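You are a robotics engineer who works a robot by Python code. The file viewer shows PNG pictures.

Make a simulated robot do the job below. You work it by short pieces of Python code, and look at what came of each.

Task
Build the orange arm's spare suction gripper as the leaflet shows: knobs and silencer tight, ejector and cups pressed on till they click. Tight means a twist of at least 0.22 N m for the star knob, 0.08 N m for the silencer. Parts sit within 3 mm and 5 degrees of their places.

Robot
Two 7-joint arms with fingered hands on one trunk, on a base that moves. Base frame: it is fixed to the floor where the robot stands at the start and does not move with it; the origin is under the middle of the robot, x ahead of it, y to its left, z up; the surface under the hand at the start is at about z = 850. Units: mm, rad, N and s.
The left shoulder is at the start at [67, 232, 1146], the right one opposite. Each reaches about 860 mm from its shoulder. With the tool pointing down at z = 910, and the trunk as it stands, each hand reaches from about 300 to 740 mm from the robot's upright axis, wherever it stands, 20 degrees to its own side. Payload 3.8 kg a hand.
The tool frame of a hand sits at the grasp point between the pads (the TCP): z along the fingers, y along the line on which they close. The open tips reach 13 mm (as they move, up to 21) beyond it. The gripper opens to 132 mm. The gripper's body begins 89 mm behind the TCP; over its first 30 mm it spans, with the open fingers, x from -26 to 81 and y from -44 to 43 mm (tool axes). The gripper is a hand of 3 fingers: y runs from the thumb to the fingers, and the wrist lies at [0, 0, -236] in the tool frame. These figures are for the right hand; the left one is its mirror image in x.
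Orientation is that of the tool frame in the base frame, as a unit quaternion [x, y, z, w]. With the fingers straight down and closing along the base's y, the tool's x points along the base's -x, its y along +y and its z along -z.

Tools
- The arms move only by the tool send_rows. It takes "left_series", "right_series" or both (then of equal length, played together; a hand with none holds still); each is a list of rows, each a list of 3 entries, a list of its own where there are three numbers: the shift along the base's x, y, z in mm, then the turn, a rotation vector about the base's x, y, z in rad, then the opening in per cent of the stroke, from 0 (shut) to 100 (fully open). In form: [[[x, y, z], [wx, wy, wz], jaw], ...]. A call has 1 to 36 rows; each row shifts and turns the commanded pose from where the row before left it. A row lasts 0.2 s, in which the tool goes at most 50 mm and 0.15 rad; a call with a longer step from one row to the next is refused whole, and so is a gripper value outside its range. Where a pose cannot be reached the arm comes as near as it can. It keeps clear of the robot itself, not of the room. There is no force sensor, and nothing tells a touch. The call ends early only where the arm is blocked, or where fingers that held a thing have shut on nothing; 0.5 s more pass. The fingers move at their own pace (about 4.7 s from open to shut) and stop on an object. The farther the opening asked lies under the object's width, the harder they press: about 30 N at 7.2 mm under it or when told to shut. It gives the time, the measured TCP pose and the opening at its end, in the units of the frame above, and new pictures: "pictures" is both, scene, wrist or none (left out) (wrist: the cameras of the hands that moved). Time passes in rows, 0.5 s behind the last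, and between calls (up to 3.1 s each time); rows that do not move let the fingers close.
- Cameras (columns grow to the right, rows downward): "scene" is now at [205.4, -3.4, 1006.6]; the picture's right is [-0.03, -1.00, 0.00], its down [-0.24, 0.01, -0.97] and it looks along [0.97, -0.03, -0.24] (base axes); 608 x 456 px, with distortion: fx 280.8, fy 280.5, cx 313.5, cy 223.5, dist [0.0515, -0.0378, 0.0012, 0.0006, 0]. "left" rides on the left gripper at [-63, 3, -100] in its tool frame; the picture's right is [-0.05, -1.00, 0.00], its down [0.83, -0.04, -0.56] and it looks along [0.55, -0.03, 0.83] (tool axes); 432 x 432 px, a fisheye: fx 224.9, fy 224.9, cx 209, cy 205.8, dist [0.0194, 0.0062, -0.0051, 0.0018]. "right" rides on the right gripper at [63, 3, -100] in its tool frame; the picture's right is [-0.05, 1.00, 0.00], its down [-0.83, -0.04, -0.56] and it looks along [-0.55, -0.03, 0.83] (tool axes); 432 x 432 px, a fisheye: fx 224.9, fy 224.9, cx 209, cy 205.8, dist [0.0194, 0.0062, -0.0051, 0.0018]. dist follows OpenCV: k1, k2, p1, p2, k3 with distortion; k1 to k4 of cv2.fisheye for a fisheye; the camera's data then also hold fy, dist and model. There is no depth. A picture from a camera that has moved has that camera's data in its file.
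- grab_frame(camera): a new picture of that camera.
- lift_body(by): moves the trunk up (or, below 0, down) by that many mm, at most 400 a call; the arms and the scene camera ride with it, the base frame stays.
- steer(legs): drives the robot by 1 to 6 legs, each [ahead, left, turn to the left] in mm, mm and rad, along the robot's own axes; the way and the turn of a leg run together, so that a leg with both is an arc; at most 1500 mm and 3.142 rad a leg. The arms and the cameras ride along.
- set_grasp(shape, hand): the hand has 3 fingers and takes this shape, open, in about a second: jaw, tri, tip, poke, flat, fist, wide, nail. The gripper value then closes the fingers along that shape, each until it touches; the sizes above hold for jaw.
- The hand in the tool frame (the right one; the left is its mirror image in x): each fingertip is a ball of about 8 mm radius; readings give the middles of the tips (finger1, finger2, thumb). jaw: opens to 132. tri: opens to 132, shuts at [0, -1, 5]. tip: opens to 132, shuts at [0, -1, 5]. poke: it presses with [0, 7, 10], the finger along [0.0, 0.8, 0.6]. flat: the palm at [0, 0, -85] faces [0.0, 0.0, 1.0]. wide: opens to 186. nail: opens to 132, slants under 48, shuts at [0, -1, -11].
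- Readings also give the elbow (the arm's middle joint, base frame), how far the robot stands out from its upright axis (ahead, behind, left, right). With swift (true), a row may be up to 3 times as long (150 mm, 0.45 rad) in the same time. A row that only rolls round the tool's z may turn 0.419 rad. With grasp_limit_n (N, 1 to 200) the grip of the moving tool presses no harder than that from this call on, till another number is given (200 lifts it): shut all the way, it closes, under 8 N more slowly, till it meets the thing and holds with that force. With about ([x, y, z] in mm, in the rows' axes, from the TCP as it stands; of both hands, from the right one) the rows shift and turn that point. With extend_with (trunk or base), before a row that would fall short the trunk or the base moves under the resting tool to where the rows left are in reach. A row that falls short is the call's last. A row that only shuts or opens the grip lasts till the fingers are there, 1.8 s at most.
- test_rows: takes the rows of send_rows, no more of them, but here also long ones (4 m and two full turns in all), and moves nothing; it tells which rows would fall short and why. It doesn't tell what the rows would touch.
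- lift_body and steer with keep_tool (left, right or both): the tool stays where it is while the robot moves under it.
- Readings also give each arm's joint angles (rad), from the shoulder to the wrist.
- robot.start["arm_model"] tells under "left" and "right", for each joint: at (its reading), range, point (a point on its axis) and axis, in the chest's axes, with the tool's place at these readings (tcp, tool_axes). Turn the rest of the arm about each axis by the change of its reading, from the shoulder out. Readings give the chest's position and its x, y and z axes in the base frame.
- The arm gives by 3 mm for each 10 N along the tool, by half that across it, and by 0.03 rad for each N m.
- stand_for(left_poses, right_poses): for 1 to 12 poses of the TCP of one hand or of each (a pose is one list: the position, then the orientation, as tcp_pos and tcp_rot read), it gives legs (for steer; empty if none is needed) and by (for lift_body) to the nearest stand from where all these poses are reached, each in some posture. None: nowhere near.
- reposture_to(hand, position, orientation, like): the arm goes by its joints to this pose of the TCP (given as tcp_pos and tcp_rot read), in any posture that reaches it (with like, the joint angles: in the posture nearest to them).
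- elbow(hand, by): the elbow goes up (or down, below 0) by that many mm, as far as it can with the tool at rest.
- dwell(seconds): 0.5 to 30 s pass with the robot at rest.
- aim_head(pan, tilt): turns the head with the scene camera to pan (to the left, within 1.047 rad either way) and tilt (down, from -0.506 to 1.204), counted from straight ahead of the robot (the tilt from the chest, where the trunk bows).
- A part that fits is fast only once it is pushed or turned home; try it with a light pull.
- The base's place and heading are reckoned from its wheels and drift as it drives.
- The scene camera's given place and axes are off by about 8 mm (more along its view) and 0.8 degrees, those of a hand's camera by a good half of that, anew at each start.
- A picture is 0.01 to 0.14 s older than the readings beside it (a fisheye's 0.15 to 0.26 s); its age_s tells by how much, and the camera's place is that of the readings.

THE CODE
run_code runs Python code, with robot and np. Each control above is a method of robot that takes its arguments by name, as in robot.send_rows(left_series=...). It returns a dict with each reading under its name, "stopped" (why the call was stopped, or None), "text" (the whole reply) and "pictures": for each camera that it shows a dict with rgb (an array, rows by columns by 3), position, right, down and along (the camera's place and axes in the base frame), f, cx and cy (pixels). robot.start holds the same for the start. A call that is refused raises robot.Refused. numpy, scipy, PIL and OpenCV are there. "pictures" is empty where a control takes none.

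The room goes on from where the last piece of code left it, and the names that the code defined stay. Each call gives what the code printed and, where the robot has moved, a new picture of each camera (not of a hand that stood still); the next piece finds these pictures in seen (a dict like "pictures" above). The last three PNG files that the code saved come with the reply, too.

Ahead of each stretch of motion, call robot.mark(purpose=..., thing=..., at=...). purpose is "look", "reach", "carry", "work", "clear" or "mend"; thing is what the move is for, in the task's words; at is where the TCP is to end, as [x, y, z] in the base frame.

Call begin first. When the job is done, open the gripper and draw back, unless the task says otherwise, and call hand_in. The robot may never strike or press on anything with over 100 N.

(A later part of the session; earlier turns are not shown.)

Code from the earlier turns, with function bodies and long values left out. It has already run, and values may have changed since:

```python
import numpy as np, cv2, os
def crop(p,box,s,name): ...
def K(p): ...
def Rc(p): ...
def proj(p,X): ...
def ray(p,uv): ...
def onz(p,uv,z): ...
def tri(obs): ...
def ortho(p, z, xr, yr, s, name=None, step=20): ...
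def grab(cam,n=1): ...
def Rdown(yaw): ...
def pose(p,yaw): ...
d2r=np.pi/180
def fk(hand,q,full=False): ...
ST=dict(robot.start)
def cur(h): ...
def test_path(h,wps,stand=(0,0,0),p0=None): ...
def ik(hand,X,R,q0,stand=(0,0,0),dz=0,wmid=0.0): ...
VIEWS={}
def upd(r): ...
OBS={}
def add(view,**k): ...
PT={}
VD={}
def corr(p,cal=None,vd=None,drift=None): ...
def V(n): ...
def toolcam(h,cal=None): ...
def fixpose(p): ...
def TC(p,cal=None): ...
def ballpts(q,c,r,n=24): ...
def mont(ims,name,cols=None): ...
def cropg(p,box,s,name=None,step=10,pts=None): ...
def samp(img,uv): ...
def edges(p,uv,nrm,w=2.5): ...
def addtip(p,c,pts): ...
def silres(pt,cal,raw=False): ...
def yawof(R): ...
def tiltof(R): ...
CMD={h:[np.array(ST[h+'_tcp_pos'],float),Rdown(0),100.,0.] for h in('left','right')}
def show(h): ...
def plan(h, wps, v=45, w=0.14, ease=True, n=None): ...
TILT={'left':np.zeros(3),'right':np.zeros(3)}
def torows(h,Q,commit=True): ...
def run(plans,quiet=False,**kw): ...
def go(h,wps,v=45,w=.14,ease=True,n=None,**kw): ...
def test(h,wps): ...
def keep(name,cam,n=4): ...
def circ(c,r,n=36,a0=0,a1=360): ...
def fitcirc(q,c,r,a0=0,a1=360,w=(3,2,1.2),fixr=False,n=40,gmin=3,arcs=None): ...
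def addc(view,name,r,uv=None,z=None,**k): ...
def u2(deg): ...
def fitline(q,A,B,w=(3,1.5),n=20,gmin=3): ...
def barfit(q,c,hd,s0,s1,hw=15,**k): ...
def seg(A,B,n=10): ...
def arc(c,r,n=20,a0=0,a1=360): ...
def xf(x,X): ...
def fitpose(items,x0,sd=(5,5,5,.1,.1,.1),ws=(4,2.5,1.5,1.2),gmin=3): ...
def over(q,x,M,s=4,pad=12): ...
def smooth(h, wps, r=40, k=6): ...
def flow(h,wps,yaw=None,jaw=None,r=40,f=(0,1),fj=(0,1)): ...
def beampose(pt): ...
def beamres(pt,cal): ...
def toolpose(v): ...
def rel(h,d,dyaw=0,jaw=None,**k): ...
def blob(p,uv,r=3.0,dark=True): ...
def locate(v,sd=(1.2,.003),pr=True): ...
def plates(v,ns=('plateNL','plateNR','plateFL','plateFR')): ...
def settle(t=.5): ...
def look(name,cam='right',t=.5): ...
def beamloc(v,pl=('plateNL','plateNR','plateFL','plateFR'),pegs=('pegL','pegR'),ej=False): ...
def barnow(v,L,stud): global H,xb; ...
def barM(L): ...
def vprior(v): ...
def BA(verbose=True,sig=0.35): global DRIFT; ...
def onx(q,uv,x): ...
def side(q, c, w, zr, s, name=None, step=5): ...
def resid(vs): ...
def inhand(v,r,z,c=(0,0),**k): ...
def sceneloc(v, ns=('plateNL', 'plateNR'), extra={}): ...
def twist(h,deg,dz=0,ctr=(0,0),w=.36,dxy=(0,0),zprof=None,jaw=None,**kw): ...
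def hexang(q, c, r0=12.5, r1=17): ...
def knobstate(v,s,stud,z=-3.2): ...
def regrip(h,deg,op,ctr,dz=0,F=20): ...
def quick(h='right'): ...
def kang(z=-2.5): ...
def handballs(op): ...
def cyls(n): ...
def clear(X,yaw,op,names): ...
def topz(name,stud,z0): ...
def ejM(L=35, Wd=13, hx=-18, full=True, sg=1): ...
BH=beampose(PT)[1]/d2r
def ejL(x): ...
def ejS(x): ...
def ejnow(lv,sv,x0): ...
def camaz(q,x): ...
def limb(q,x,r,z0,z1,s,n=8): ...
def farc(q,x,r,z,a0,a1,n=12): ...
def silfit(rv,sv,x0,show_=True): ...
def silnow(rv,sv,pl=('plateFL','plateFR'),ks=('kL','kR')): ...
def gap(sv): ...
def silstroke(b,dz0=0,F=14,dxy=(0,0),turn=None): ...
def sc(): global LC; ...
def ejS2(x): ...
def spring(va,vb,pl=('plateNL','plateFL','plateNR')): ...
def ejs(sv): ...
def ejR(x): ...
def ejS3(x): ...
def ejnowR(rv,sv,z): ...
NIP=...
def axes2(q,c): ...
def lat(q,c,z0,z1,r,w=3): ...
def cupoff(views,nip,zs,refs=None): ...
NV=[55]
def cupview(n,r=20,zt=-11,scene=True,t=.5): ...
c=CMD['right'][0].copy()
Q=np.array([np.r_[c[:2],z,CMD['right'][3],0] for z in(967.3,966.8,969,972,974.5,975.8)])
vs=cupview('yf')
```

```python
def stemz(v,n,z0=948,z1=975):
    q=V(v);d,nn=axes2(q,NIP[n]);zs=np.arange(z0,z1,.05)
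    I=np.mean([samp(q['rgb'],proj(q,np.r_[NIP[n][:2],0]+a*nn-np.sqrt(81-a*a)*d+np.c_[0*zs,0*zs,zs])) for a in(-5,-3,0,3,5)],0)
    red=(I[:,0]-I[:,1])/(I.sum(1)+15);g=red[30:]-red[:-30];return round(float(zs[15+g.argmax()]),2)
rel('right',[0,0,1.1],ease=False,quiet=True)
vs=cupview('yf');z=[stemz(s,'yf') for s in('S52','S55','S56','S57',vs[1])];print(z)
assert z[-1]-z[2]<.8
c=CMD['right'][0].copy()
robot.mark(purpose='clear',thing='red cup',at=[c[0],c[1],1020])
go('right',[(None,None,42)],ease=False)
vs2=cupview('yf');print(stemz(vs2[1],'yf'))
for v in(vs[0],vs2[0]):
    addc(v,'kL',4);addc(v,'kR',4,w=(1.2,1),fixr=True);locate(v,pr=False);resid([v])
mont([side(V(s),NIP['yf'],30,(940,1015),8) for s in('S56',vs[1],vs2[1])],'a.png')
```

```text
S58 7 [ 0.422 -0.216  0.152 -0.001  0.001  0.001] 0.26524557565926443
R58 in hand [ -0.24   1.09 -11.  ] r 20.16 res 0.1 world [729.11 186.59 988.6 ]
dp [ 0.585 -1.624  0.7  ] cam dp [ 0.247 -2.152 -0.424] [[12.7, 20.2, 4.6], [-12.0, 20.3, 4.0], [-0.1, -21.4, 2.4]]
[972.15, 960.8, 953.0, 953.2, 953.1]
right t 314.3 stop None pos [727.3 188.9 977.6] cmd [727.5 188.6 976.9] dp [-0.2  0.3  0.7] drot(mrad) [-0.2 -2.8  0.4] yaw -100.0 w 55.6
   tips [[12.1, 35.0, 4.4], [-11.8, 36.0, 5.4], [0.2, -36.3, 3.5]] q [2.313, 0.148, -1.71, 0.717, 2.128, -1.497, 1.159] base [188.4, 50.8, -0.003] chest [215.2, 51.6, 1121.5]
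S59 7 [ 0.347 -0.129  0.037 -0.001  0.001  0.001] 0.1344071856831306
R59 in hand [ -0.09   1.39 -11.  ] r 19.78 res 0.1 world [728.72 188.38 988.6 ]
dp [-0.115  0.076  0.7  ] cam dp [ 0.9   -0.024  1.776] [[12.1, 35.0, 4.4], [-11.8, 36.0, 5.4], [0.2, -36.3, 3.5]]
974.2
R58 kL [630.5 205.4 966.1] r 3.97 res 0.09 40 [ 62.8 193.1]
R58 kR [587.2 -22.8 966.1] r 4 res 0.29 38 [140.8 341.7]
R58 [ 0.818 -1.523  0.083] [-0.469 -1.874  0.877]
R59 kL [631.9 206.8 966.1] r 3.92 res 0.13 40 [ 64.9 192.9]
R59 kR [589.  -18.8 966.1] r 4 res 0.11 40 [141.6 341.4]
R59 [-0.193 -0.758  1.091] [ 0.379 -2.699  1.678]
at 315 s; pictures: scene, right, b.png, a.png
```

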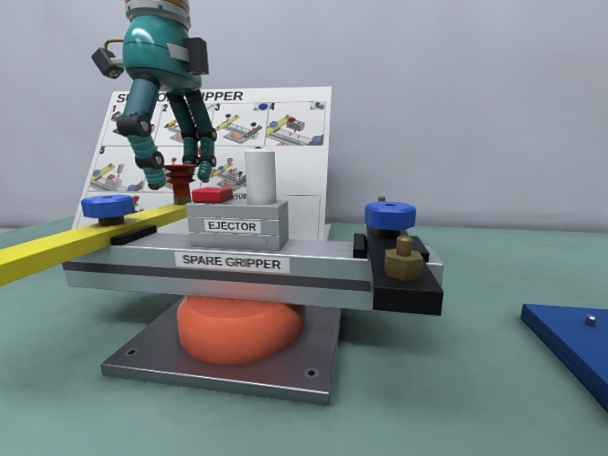

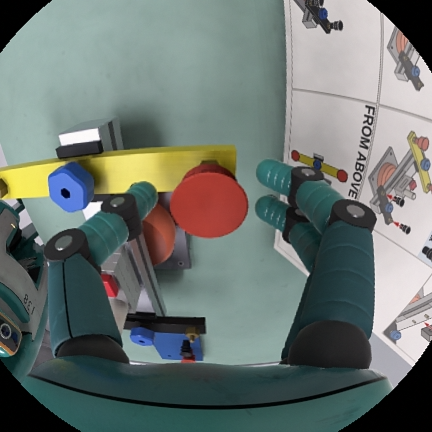

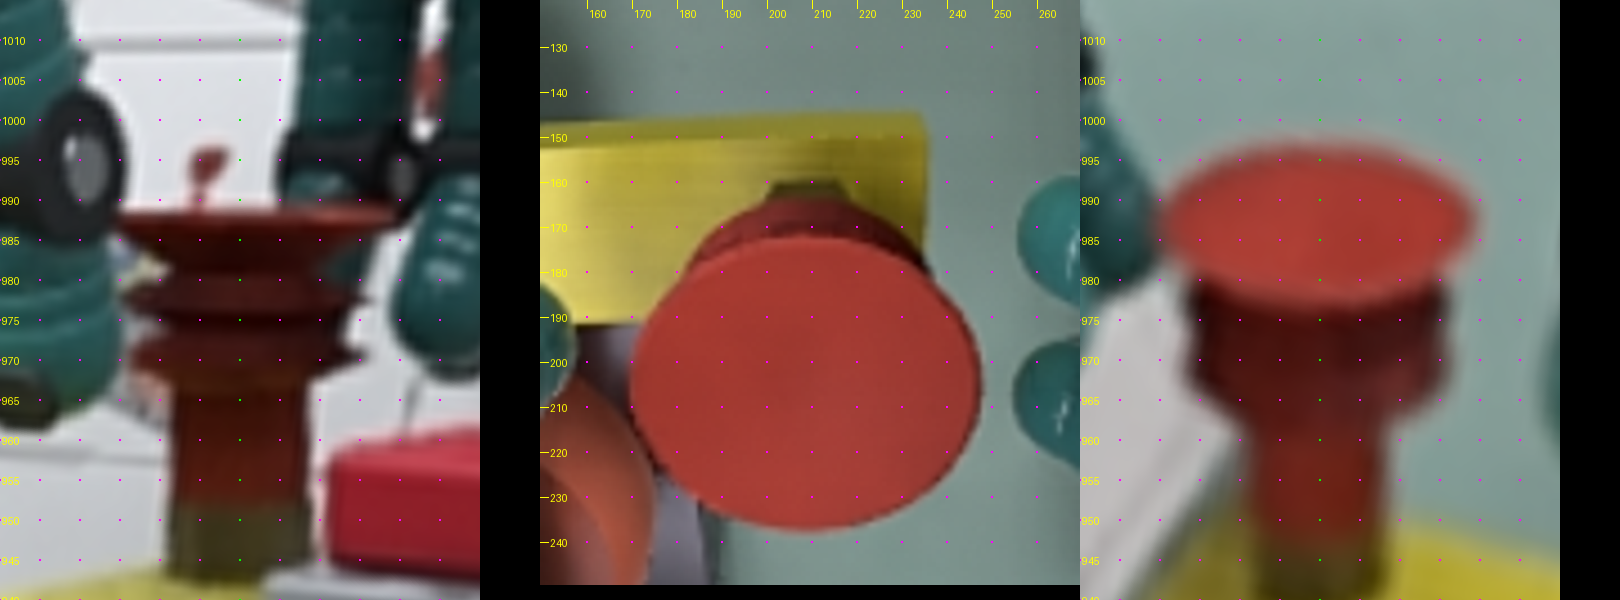

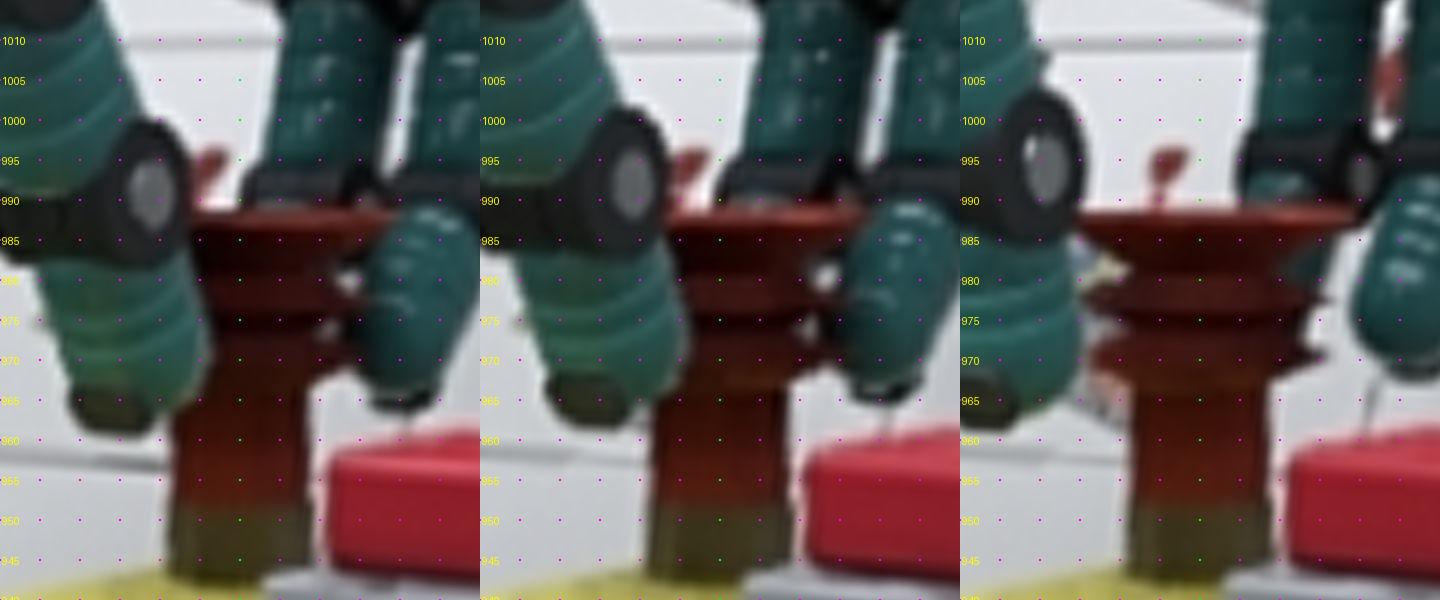

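```python
def pickcup(name,label,r,yo,way,jaw,F=24):
    c=CMD['right'][0].copy()
    G=PT[name]-Rdown(-100*d2r).apply([0,yo,0])+[-.6,.4,0];G[2]=891.8
    robot.mark(purpose='reach',thing=label,at=G.tolist())
    go('right',flow('right',way+[[G[0],G[1],965],G],yaw=-100,jaw=jaw,r=28,fj=(.2,.6)))
    i=NV[0];NV[0]+=1;look('R%d'%i);kc,W_=inhand('R%d'%i,r,-10.3,(0,yo),w=(5,2,1.2))
    assert np.hypot(kc[0],kc[1]-yo)<1.8
    go('right',[(None,None,0)],ease=False,grasp_limit_n=F)
c=CMD['right'][0].copy()
pickcup('red2','red cup',20,1.1,[c+[0,0,55],[672,20,1032],[575,-270,1005]],42)
assert 25<ST['right_width']<33
c=CMD['right'][0].copy()
T=np.r_[NIP['yn'][:2]+[-.3,1.5],991]-Rdown(-100*d2r).apply([0,1.2,0])
robot.mark(purpose='carry',thing='red cup',at=[T[0],T[1],977])
w=flow('right',[c+[0,0,75],[545,-120,1025],[532,120,1030],T+[0,-8,28],T],r=35);test('right',w[::4]+w[-1:]+[(T+[0,0,-25],None,None)])
go('right',w)
vs=cupview('yn',scene=False)
q=V(vs[0]);cropg(q,(0,0,432,432),2.6,'a.png',step=20,pts=proj(q,list(PT.values())+list(NIP.values())))
```

```text
right t 318.7 stop None pos [ 564.2 -305.6  891.8] cmd [ 563.2 -305.5  891.8] dp [ 1.  -0.1  0. ] drot(mrad) [1.5 1.3 0.4] yaw -100.0 w 55.2
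   tips [[12.1, 35.0, 4.4], [-11.8, 36.0, 5.4], [0.2, -36.3, 3.5]] q [2.101, 1.801, -1.909, 2.22, 1.686, -1.236, 0.953] base [188.4, 50.8, -0.003] chest [214.3, 51.8, 1123.7]
R60 in hand [  1.22   0.19 -10.3 ] r 19.9 res 0.08 world [ 564.68 -304.44  902.4 ]
right t 320.8 stop None pos [ 564.1 -305.7  892. ] cmd [ 563.2 -305.5  891.8] dp [ 0.9 -0.2  0.2] drot(mrad) [ 1.3 -1.5  0.4] yaw -100.0 w 27.6
   tips [[11.9, 23.3, 5.5], [-12.3, 22.1, 4.8], [-0.1, -21.3, 4.4]] q [2.101, 1.803, -1.908, 2.222, 1.686, -1.236, 0.951] base [188.4, 50.8, -0.003] chest [214.3, 51.8, 1123.7]
every row is in reach
right fingertips at the last pose, as now bent (base frame): [[556.0, 235.0, 961.0], [551.0, 211.0, 961.0], [511.0, 231.0, 962.0]]
right t 324.5 stop None pos [531.2 229.  991.7] cmd [531.5 227.  991. ] dp [-0.3  2.   0.7] drot(mrad) [-1.5 -1.3  0.4] yaw -100.0 w 27.6
   tips [[11.9, 23.3, 5.5], [-12.3, 22.1, 4.8], [-0.1, -21.3, 4.4]] q [2.545, 0.257, -1.646, 1.477, 2.194, -1.26, 1.765] base [188.4, 50.8, -0.003] chest [214.5, 52.7, 1121.9]
R61 in hand [  0.65   2.6  -11.  ] r 19.78 res 0.11 world [ 533.95  229.68 1002.5 ]
dp [-0.218  2.492  0.5  ] cam dp [-0.831  0.745  0.499] [[11.9, 23.3, 5.5], [-12.3, 22.1, 4.8], [-0.1, -21.3, 4.4]]
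at 325 s; pictures: scene, right, b.png, a.png
```

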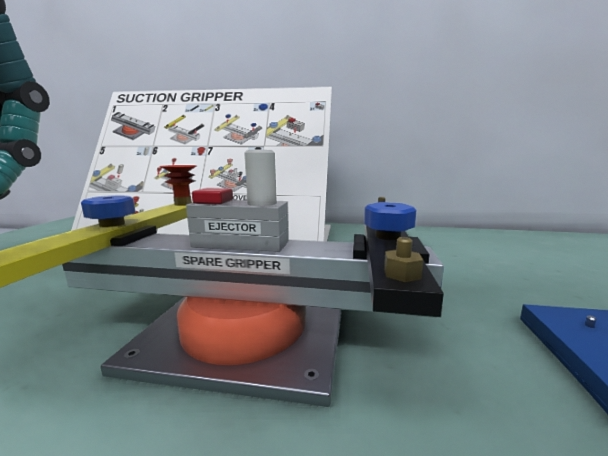

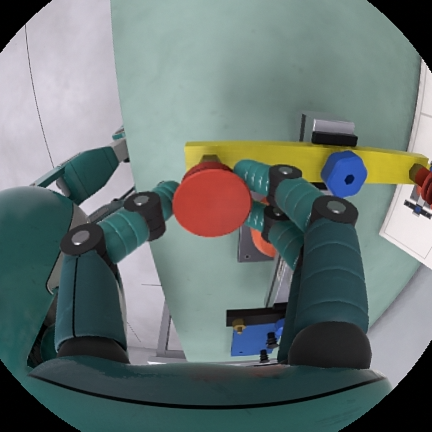

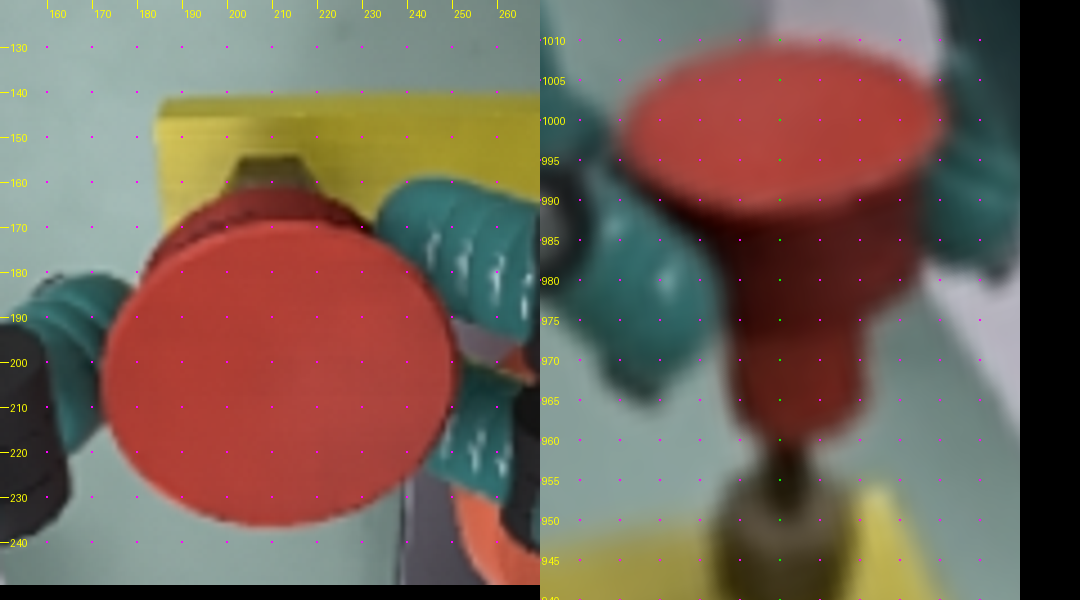

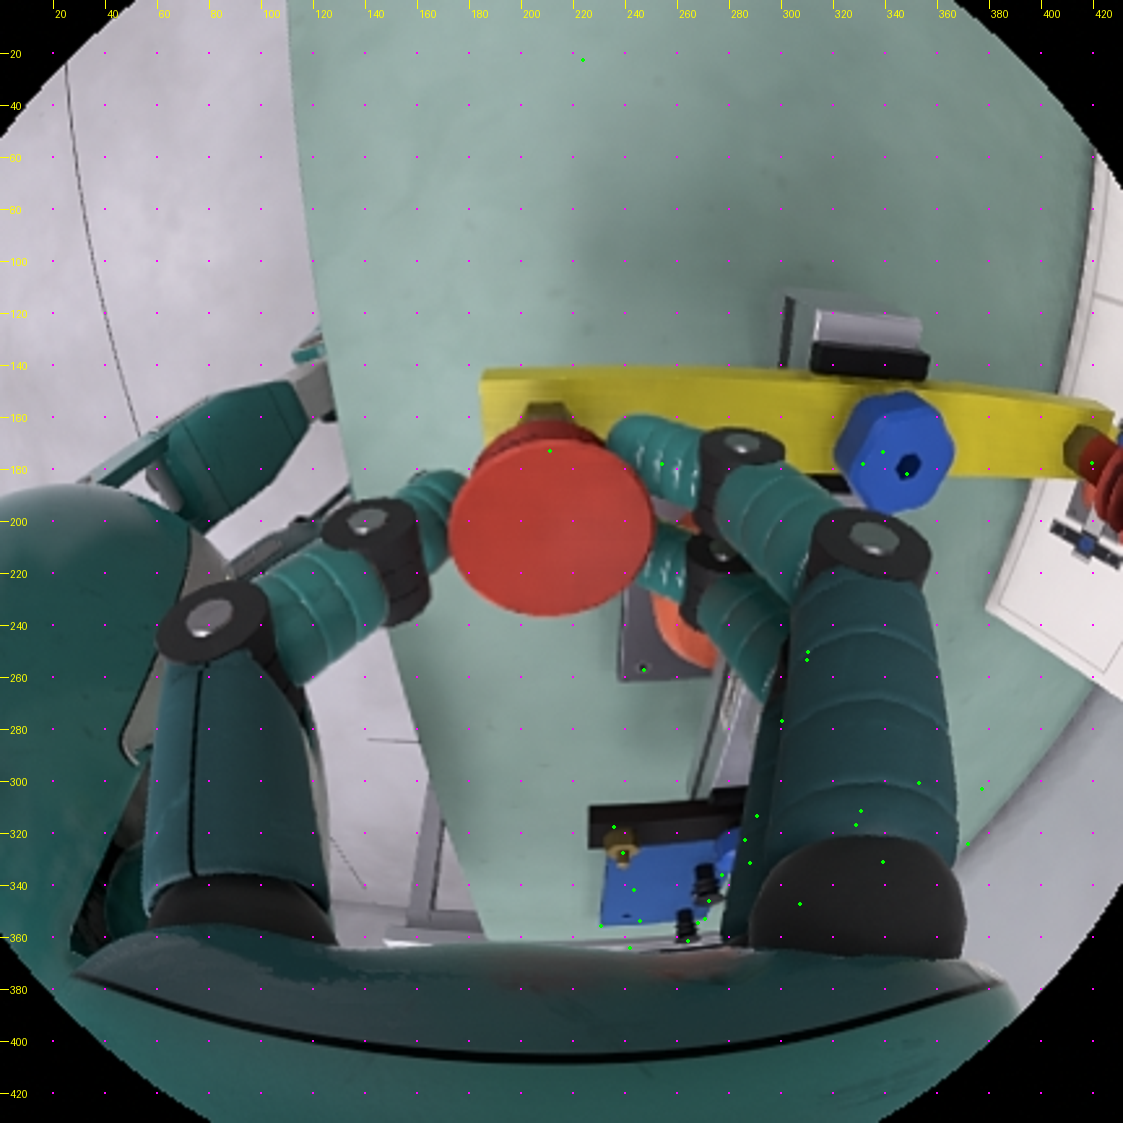

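```python
def cupR(q,R,rb,z1,z2): return lambda x:np.concatenate([arc([0,0,0],R,36),farc(q,x,rb,z2,-45,40,14)])
for v in('R54','R59','R51','R60'):
    q=V(v);tp,tR=toolpose(v);x0=np.r_[tp+tR.apply([0,1,-10.5]),0,0,0,16,-17.5]
    x,e,m=fitpose([(q,lambda x:cupR(q,20,x[6],0,x[7])(x))],x0,(3,3,3,.002,.002,.001,1,.3),ws=(2.5,1.5,1));print(v,x,m,tR.inv().apply(x[:3]-tp))
rv,_,lv=vs
addc(rv,'kL',4,w=(4,2,1.2));OBS[(rv,'plateNR')]=blob(VIEWS[rv],(246.7,256.2),2);locate(rv)
def barend(n,hd):
    s=1 if n[1]=='f' else -1;a=np.array([1.,0,0]);b=np.array([0,1.,0]);z=np.array([0,0,-10.]);e=17.5 if n[0]=='y' else 18
    return np.concatenate([seg(z+15*b-s*45*a,z+15*b+s*14*a,12),seg(z+s*e*a+13*b,z+s*e*a+4*b,6),seg(z+8.2*b-3.5*a,z+8.2*b+3.5*a,6)])
q=V(rv);M=barend('yn',BH);xn,e,m=fitpose([(q,M)],np.r_[NIP['yn'],0,0,-11.1*d2r],(3,3,.01,.001,.001,.002),ws=(2,1.2,1));print('nipple seen',xn,m)
q4=V('R54');print('check yf',fitpose([(q4,barend('yf',BH))],np.r_[NIP['yf'],0,0,-11.1*d2r],(3,3,.01,.001,.001,.002),ws=(2,1.2,1))[0])
qL=V(lv);print('left: pin',lat(qL,NIP['yn'],953,957,3.5,2),'hex',lat(qL,NIP['yn'],944,950,8.8,2),'stem',lat(qL,NIP['yn'],964,970,9),'lip',lat(qL,NIP['yn'],998,1001,20))
mont([over(q,xn,M,8)],'a.png')
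```

```text
R54 [ 729.8    185.436 1005.95     0.001    0.001   -0.      16.852  -17.568] 0.2166459784311929 [  0.408   1.236 -11.511]
R59 [728.485 186.786 987.827   0.     -0.      0.     16.98  -17.547] 0.09773213574563383 [-0.855  1.356 -9.833]
R51 [ 586.395 -187.807  901.878    0.      -0.      -0.      17.079  -17.537] 0.1121611344006396 [  0.311   0.651 -10.678]
R60 [ 564.576 -304.857  901.769   -0.       0.001    0.      14.087  -17.423] 0.16759761896154554 [ 0.794  0.156 -9.668]
R61 kL [631.8 207.8 966.1] r 4.02 res 0.1 40 [349.  179.1]
R61 vd [-0.43 -2.13 -0.06] [-0.9 -0.7  0.7] {'kL': 0.2, 'plateNR': 0.2}
nipple seen [531.631 225.424 953.      0.      0.     -0.194] 0.13292646062585475
check yf [729.175 187.111 953.      0.      0.     -0.193]
left: pin (np.float64(0.65), np.float64(3.0)) hex (np.float64(0.55), np.float64(9.0)) stem (np.float64(1.95), np.float64(8.5)) lip (np.float64(-0.45), np.float64(20.5))
at 325 s; pictures: a.png
```

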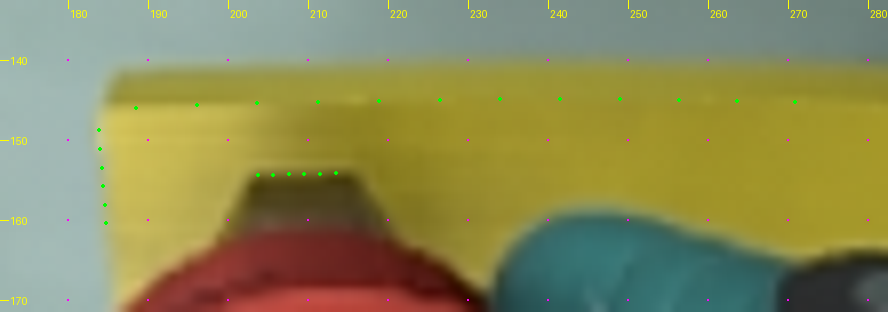

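```python
VD[rv][:3]+=np.r_[NIP['yn'][:2]-[532.3,225.3],0]
d,nn=axes2(qL,NIP['yn']);VD[lv]=np.r_[-.6*nn,0,0,0]
q=V(rv);qL=V(lv);tp,tR=toolpose(rv)
mR=cupR(q,20,16.9,0,-17.5)
mL=lambda x:np.concatenate([limb(qL,x,8.7,-27,-34,1),limb(qL,x,8.7,-27,-34,-1)])
for items in([(q,mR)],[(q,mR),(qL,mL)]):
    x,e,m=fitpose(items,np.r_[tp+tR.apply([0,2.5,-10]),0,0.04,0],(3,3,3,.06,.06,.001),ws=(2.5,1.5,1));B=xf(x,np.array([[0,0,-35.5]]))[0];print(x,e,m,'bottom',B,B-NIP['yn'],tR.inv().apply(B-tp))
mont([over(q,x,mR,7),over(qL,x,lambda x:np.r_[mL(x),arc([0,0,0],20,30)],10)],'a.png');resid([rv])
```

```text
[ 534.975  227.965 1002.573    0.001    0.064    0.   ] [0.068 0.103 0.204 0.005 0.008 0.001] 0.179271966864678 bottom [532.717 227.99  967.145] [-0.283  2.69  14.145] [ 0.789  0.969 24.294]
[ 534.974  227.967 1002.584    0.001    0.066    0.   ] [0.065 0.102 0.201 0.005 0.005 0.001] 0.17611286828578063 bottom [532.642 227.989 967.16 ] [-0.358  2.689 14.16 ] [ 0.775  0.896 24.278]
R61 [0.055 0.363 0.436] [ 0.354 -2.185  1.095]
at 325 s; pictures: a.png
```

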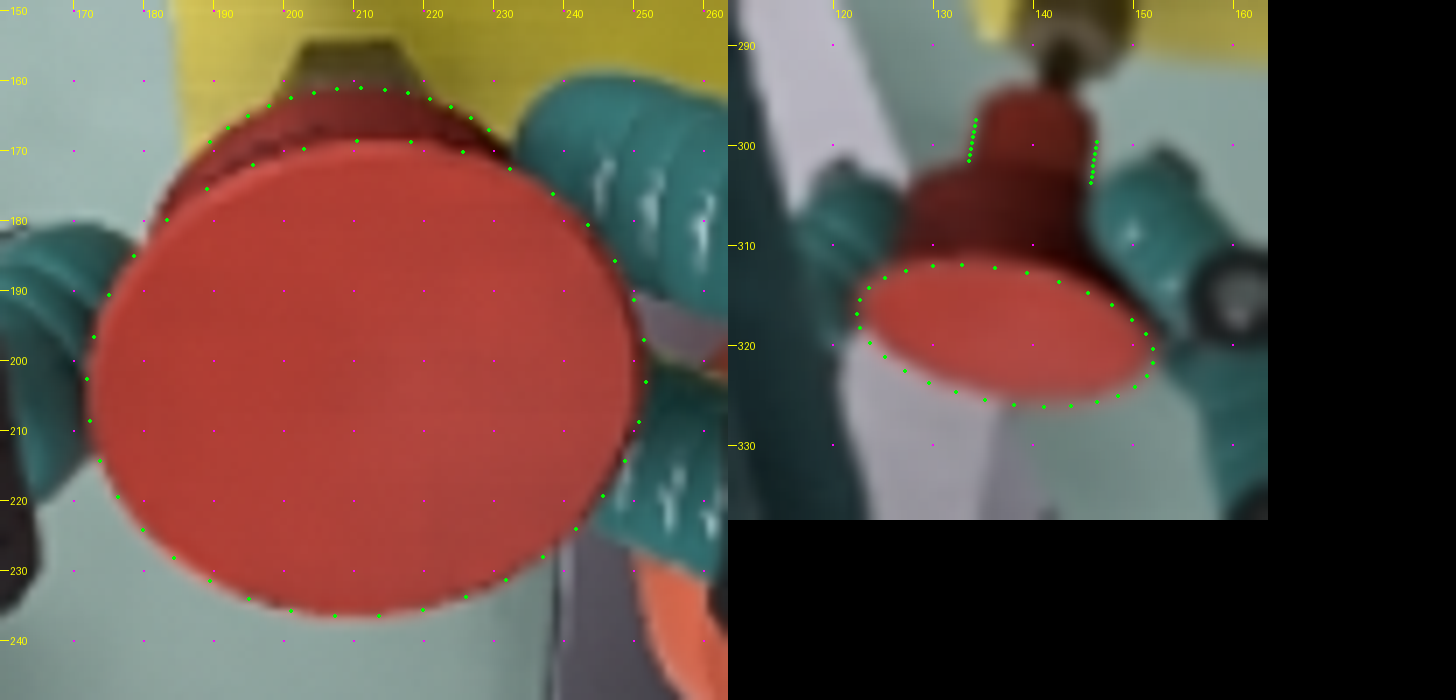

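```python
c=CMD['right'][0].copy();TILT['right']=np.array([0,-.06,0])
go('right',[(c+[-1.15,-2.5,-3],None,None)],v=3,n=3,quiet=True)
rel('right',[0,0,-4.6],v=2.5)
def cupfit(rv,n,R=20,rb=16.9,z2=-17.5,yo=2.5,tilt=(0,0)):
    q=V(rv);tp,tR=toolpose(rv);mR=cupR(q,R,rb,0,z2)
    x,e,m=fitpose([(q,mR)],np.r_[tp+tR.apply([0,yo,-10.5]),*tilt,0],(3,3,3,.06,.06,.001),ws=(2.5,1.5,1));B=xf(x,np.array([[0,0,-35.5]]))[0];print(x,m,'bottom-nipple',B-NIP[n]);return x,B
def locyn(rv):
    addc(rv,'kL',4,w=(4,2,1.2));locate(rv,pr=False);OBS[(rv,'plateNR')]=blob(VIEWS[rv],proj(V(rv),PT['plateNR'])[0]-[0,2],2);locate(rv);resid([rv])
vs=cupview('yn',scene=False);locyn(vs[0]);x,B=cupfit(vs[0],'yn')
```

```text
right t 326.8 stop None pos [529.5 225.  984.6] cmd [530.4 224.5 983.4] dp [-0.9  0.5  1.2] drot(mrad) [-1.  -1.  -1.2] yaw -100.0 w 27.6
   tips [[11.9, 23.3, 5.5], [-12.3, 22.1, 4.8], [-0.1, -21.3, 4.4]] q [2.567, 0.258, -1.665, 1.538, 2.145, -1.215, 1.824] base [188.4, 50.8, -0.003] chest [214.6, 52.8, 1121.9]
R62 in hand [  0.56   2.56 -11.  ] r 19.74 res 0.11 world [531.54 225.22 995.44]
dp [-0.768  0.592  0.9  ] cam dp [-1.112 -1.073  2.285] [[11.9, 23.3, 5.5], [-12.3, 22.1, 4.8], [-0.1, -20.1, 4.3]]
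R62 kL [631.9 206.7 966.1] r 4.02 res 0.11 40 [350.9 175.4]
R62 vd [-0.41 -1.13 -0.22] [-0.5 -0.3  0.4] {'kL': 0.1, 'plateNR': 0.1}
R62 [-1.183 -0.542  0.678] [-1.56  -1.248 -0.778]
[531.924 224.574 995.443   0.003   0.006   0.   ] 0.16608764750026422 bottom-nipple [-1.3   -0.626  6.944]
at 327 s; pictures: scene, right, b.png
```

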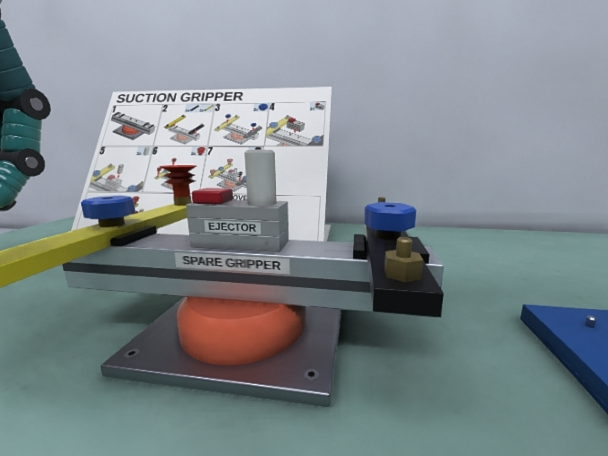

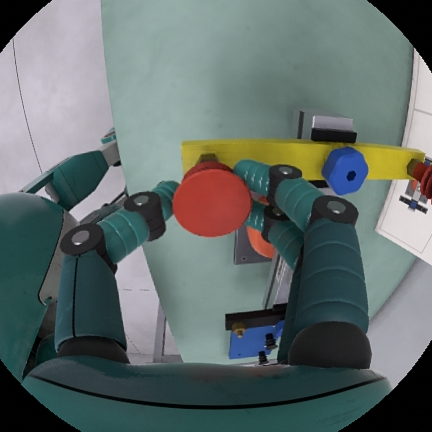

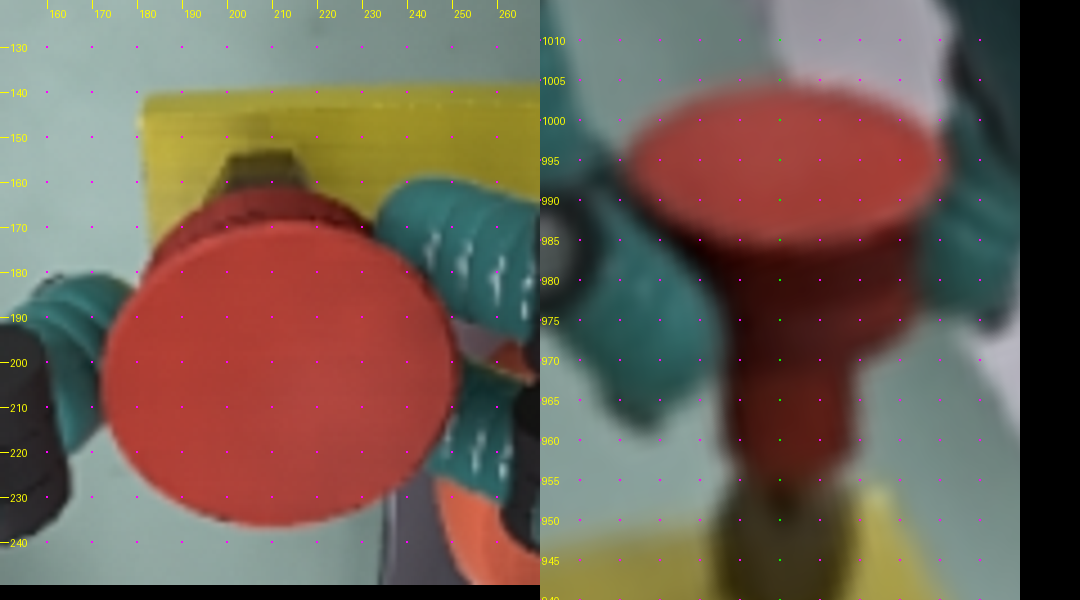

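```python
robot.mark(purpose='work',thing='red cup',at=[531,225,977])
c=CMD['right'][0].copy()
go('right',[(c+[.4,.4,-2],None,None),(c+[.4,.4,-13.7],None,None)],v=2.5,grasp_limit_n=28)
vs=cupview('yn',scene=False,t=0);locyn(vs[0]);x,B=cupfit(vs[0],'yn');zp=toolpose(vs[0])[0][2];print(zp)
assert B[2]<953.7
c=CMD['right'][0].copy()
go('right',[([c[0],c[1],zp+2.6],None,None)],v=3.5)
vs=cupview('yn',scene=False);locyn(vs[0]);x,B=cupfit(vs[0],'yn')
```

```text
right t 329.1 stop None pos [530.4 226.2 976.2] cmd [530.8 224.9 969.7] dp [-0.4  1.3  6.5] drot(mrad) [ 0.5  0.3 -1.1] yaw -100.0 w 28.2
   tips [[12.2, 21.9, 4.4], [-12.2, 21.1, 4.3], [0.5, -20.8, 3.8]] q [2.555, 0.25, -1.672, 1.539, 2.129, -1.201, 1.829] base [188.4, 50.8, -0.003] chest [214.0, 52.6, 1122.0]
R63 in hand [  0.1    2.14 -11.  ] r 20.07 res 0.14 world [531.86 225.92 987.31]
dp [-0.368  1.292  6.5  ] cam dp [-1.638 -0.119  8.001] [[12.2, 21.9, 4.4], [-12.2, 21.1, 4.3], [0.5, -20.8, 3.8]]
R63 kL [631.8 206.9 966.1] r 4.01 res 0.09 40 [356.1 182. ]
R63 vd [-0.1  -1.64 -0.51] [-0.  -0.8  1. ] {'kL': 0.1, 'plateNR': 0.2}
R63 [-0.468 -0.349  5.994] [ 0.452 -0.502 -0.143]
[532.445 225.418 988.197   0.003  -0.008  -0.   ] 0.08412808064150752 bottom-nipple [-0.254  0.234 -0.302]
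975.693787420729
right t 330.2 stop None pos [529.2 225.  975.7] cmd [530.8 224.9 978.3] dp [-1.6  0.1 -2.6] drot(mrad) [-2.1  3.4 -1.2] yaw -100.0 w 28.2
   tips [[12.2, 21.9, 4.4], [-12.1, 21.1, 5.8], [0.5, -20.8, 3.8]] q [2.555, 0.25, -1.669, 1.538, 2.133, -1.21, 1.827] base [188.4, 50.8, -0.003] chest [214.8, 53.0, 1121.8]
R64 in hand [  0.55   2.11 -11.  ] r 19.87 res 0.11 world [530.75 225.2  986.81]
dp [-1.568  0.092 -2.594] cam dp [-1.151 -1.077 -0.008] [[12.2, 21.9, 4.4], [-12.1, 21.1, 5.8], [0.5, -20.8, 3.8]]
R64 kL [629.6 206.7 966.1] r 4.0 res 0.11 40 [355.7 181.5]
R64 vd [ 1.21 -0.75  0.5 ] [-0.9 -1.   1.3] {'kL': 0.0, 'plateNR': 0.2}
R64 [-0.359 -0.654 -2.089] [-2.945  2.36   0.111]
[532.591 224.995 987.767   0.002  -0.009   0.   ] 0.13843280425852242 bottom-nipple [-0.101 -0.231 -0.732]
at 331 s; pictures: scene, right, b.png
```

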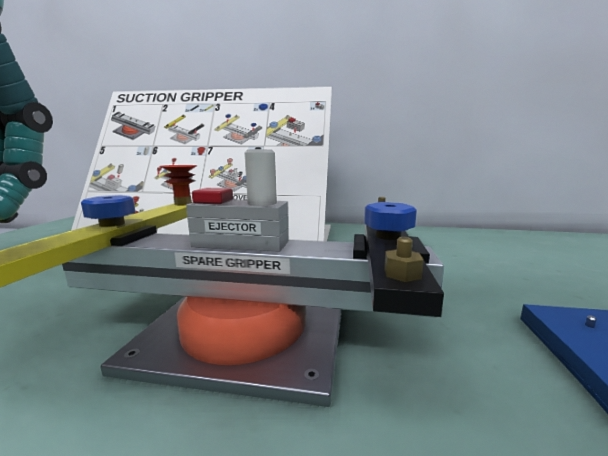

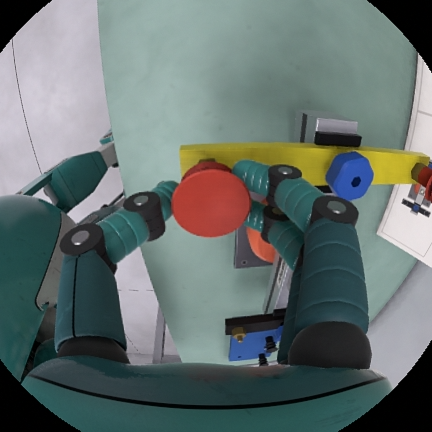

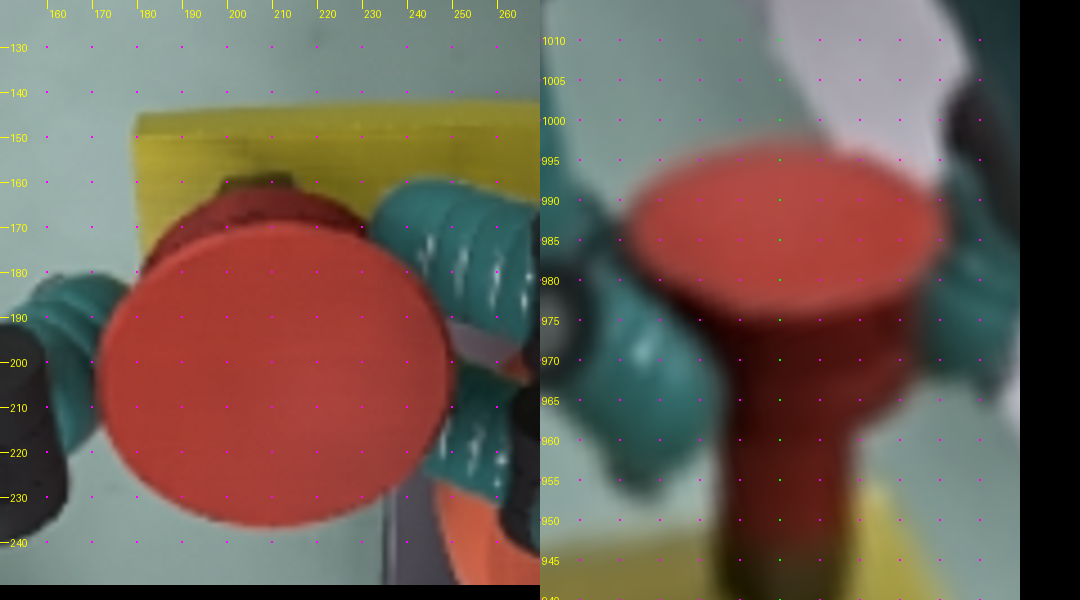

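```python
def pickcup(name,label,r,yo,way,jaw,bias,F=22):
    G=PT[name]-Rdown(-100*d2r).apply([0,yo,0])+[*bias,0];G[2]=891.8
    robot.mark(purpose='reach',thing=label,at=G.tolist());TILT['right']=np.zeros(3)
    go('right',flow('right',way+[[G[0],G[1],965],G],yaw=-100,jaw=jaw,r=28,fj=(.2,.6)))
    i=NV[0];NV[0]+=1;look('R%d'%i);kc,W_=inhand('R%d'%i,r,-10.,(0,yo),w=(4,2,1.2))
    assert np.hypot(kc[0],kc[1]-yo)<1.6
    go('right',[(None,None,0)],ease=False,grasp_limit_n=F)
c=CMD['right'][0].copy()
robot.mark(purpose='clear',thing='red cup',at=[c[0],c[1],1030])
go('right',[(None,None,42)],ease=False,quiet=True)
pickcup('blk1','black cup',15,1.8,[c+[0,0,62],[532,60,1040],[570,-215,1005]],34,(-1.2,1.0))
assert 14<ST['right_width']<28
c=CMD['right'][0].copy()
T=np.r_[NIP['bf'][:2]+[-.4,.9],993]-Rdown(-100*d2r).apply([0,1.8,0])
robot.mark(purpose='carry',thing='black cup',at=[T[0],T[1],977])
go('right',flow('right',[c+[0,0,75],T+[-20,-55,25],T+[0,0,15],T],r=35))
vs=cupview('bf',r=15,zt=-10)
q=V(vs[0]);cropg(q,(0,0,432,432),2.6,'a.png',step=20,pts=proj(q,list(PT.values())+list(NIP.values())))
```

```text
right t 335.6 stop None pos [ 574.2 -247.6  891.4] cmd [ 573.4 -245.8  891.8] dp [ 0.8 -1.8 -0.4] drot(mrad) [0. 0. 6.] yaw -100.0 w 46.1
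   tips [[12.6, 31.0, 5.0], [-12.7, 31.6, 4.7], [-0.1, -31.8, 3.9]] q [2.213, 1.63, -1.995, 2.25, 1.693, -1.18, 1.14] base [188.4, 50.8, -0.003] chest [214.7, 52.7, 1121.9]
R65 in hand [  1.54   1.57 -10.  ] r 15.0 res 0.06 world [ 575.81 -246.05  901.9 ]
right t 338.2 stop None pos [ 573.9 -247.3  891.9] cmd [ 573.4 -245.8  891.8] dp [ 0.5 -1.5  0.1] drot(mrad) [0. 0. 6.] yaw -100.0 w 19.6
   tips [[11.5, 20.6, 5.1], [-12.0, 16.7, 3.9], [0.0, -14.7, 3.4]] q [2.215, 1.63, -1.995, 2.251, 1.693, -1.18, 1.141] base [188.4, 50.8, -0.003] chest [214.6, 52.8, 1121.9]
right t 340.5 stop None pos [653.8 -30.8 995. ] cmd [654.  -31.4 993. ] dp [-0.2  0.6  2. ] drot(mrad) [0. 0. 6.] yaw -100.0 w 18.4
   tips [[12.2, 19.3, 5.2], [-11.6, 15.0, 3.7], [0.0, -14.7, 3.4]] q [2.391, 0.96, -1.782, 1.801, 2.044, -1.307, 1.361] base [188.4, 50.8, -0.003] chest [215.6, 51.5, 1122.1]
S66 7 [ 0.327 -0.215  0.106 -0.     0.001  0.001] 0.15040906213545213
R66 in hand [  1.51   3.05 -10.  ] r 15.29 res 0.2 world [ 657.06  -29.52 1004.5 ]
dp [-0.227  0.887  1.5  ] cam dp [-0.547 -0.567  1.7  ] [[12.2, 19.3, 5.2], [-11.6, 15.0, 3.7], [0.0, -14.7, 3.4]]
at 341 s; pictures: scene, right, b.png, a.png
```

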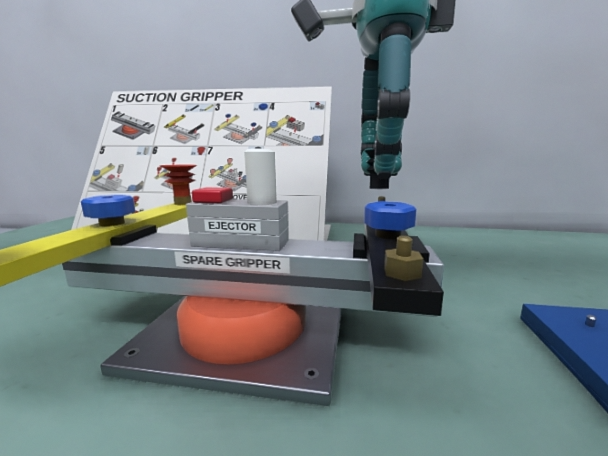

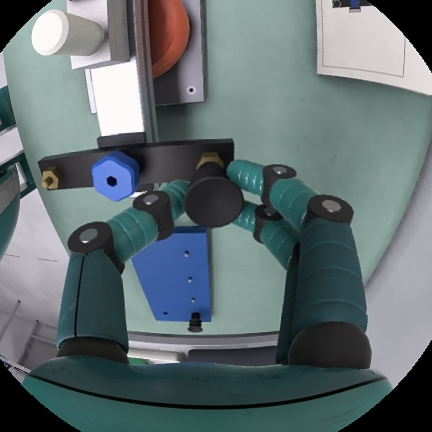

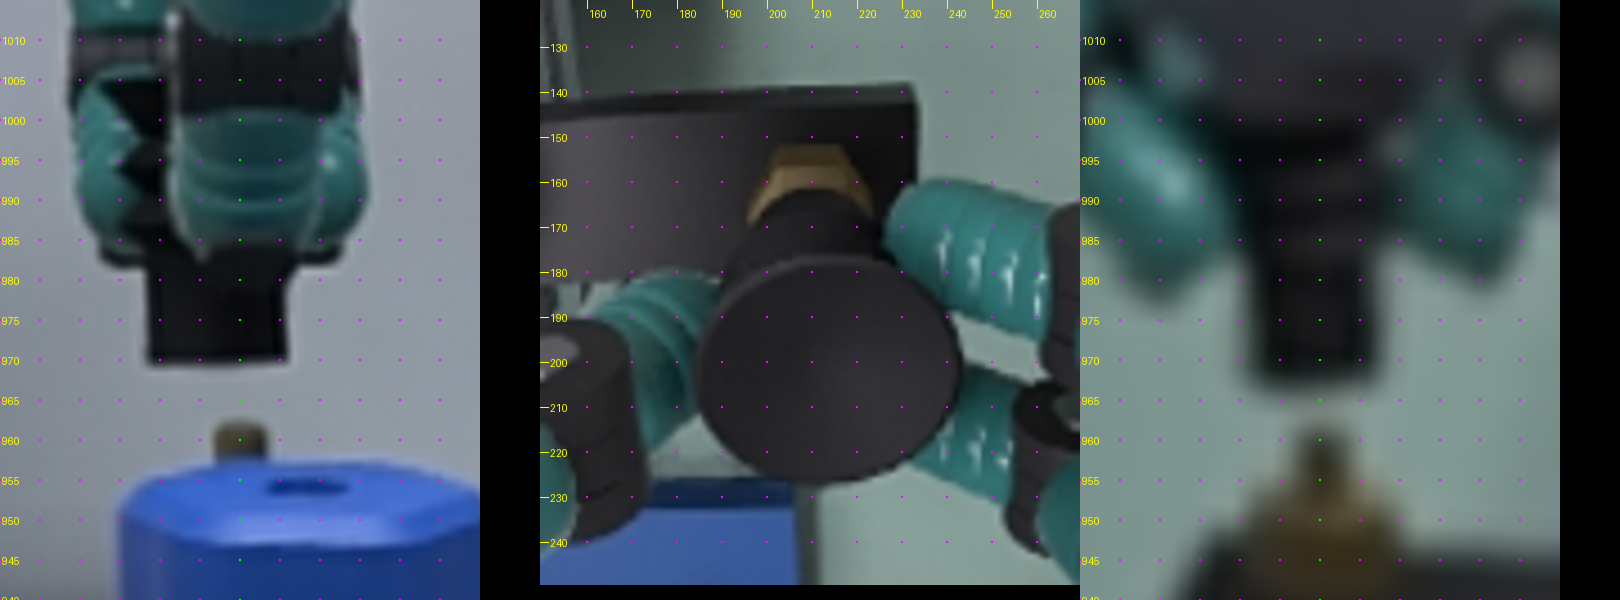

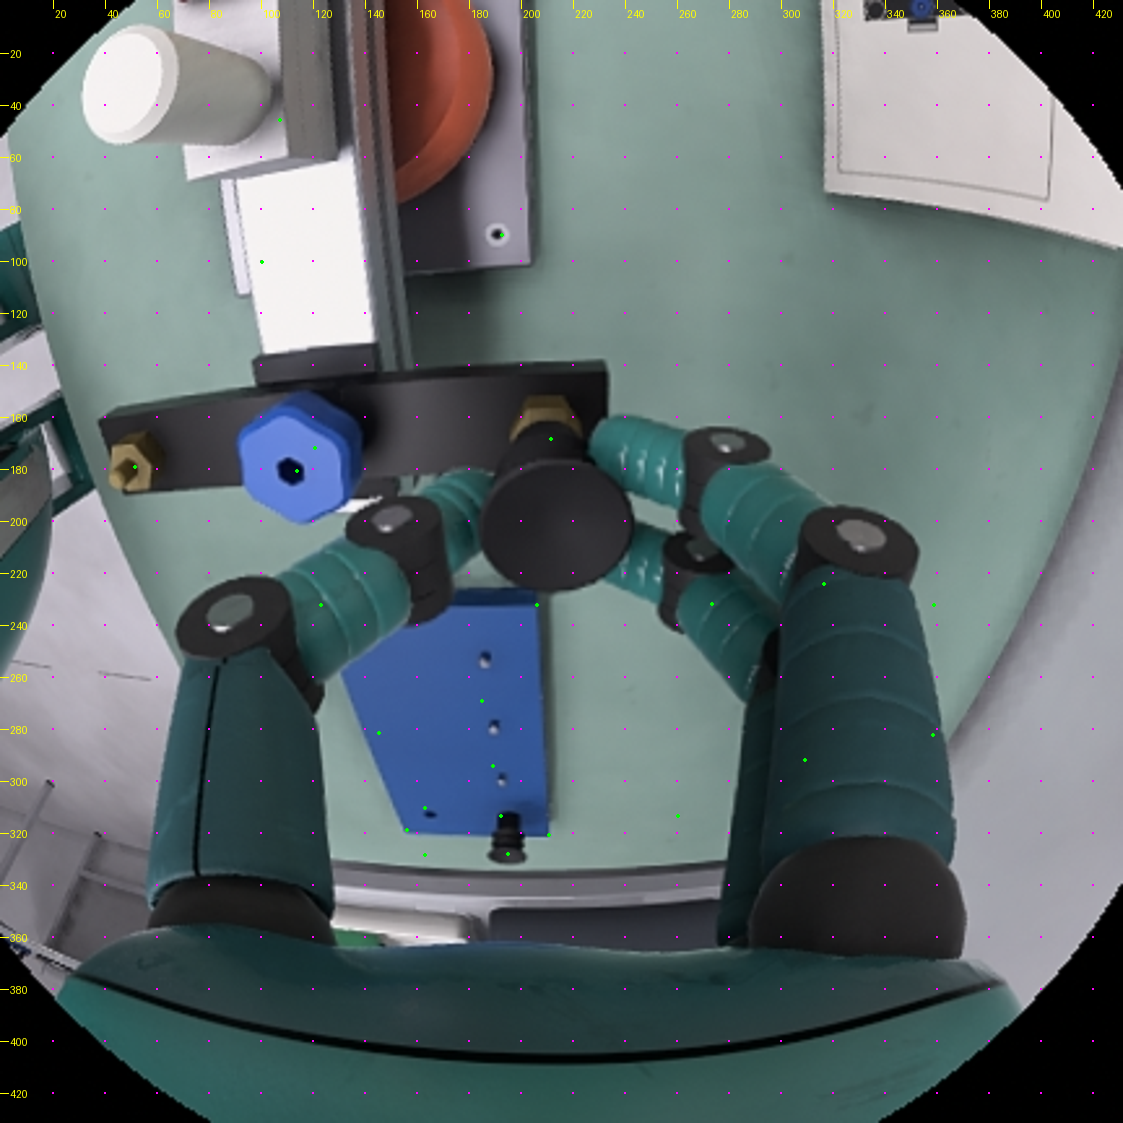

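```python
rv,sv,lv=vs
o=cupoff([sv,lv],NIP['bf'],970)
def locb(rv,pl):
    addc(rv,'kR',4,w=(4,2,1.2));locate(rv,pr=False);plates(rv,pl);resid([rv])
locb(rv,('plateFR',))
def blkfit(rv,sv,n,zs=(-27,-34)):
    q=V(rv);qS=V(sv);tp,tR=toolpose(rv)
    mR=lambda x:np.concatenate([arc([0,0,0],15,36),farc(q,x,9,-35.5,-50,50,12)])
    mS=lambda x:np.concatenate([limb(qS,x,8.9,*zs,1),limb(qS,x,8.9,*zs,-1),farc(qS,x,9,-35.5,-70,70,10)])
    kc,_,_,_=fitcirc(TC(VIEWS[rv]),[1,2.5,-10.5],15)
    x,e,m=fitpose([(q,mR),(qS,mS)],np.r_[tp+tR.apply(kc),0,0,0],(3,3,3,.06,.06,.001),ws=(3,2,1.5,1));B=xf(x,np.array([[0,0,-35.5]]))[0];print(x,m,'bottom-nipple',B-NIP[n],tR.inv().apply(B-tp))
    mont([over(q,x,mR,7),over(qS,x,mS,10)],'a.png');return x,B
x,B=blkfit(rv,sv,'bf')
```

```text
S66 stem (np.float64(-2.9), np.float64(8.7)) pin (np.float64(0.0), np.float64(3.3)) hex (np.float64(-2.0), np.float64(9.2))
L66 stem (np.float64(-0.7), np.float64(8.2)) pin (np.float64(0.5), np.float64(3.4)) hex (np.float64(0.25), np.float64(9.3))
stem - nipple [1.247 2.666]
R66 kR [587.1 -20.  966.1] r 4.05 res 0.15 40 [111.4 180.9]
R66 vd [ 1.4  -0.47 -0.72] [-0.3 -0.5  0. ] {'kR': 0.1, 'plateFR': 0.0}
R66 [1.176 0.413 0.78 ] [-0.284 -0.457  6.056]
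[ 659.587  -29.16  1004.981   -0.018    0.059    0.   ] 0.19202227805899053 bottom-nipple [ 1.289  2.802 16.549] [ 1.548  2.044 24.232]
at 341 s; pictures: a.png
```

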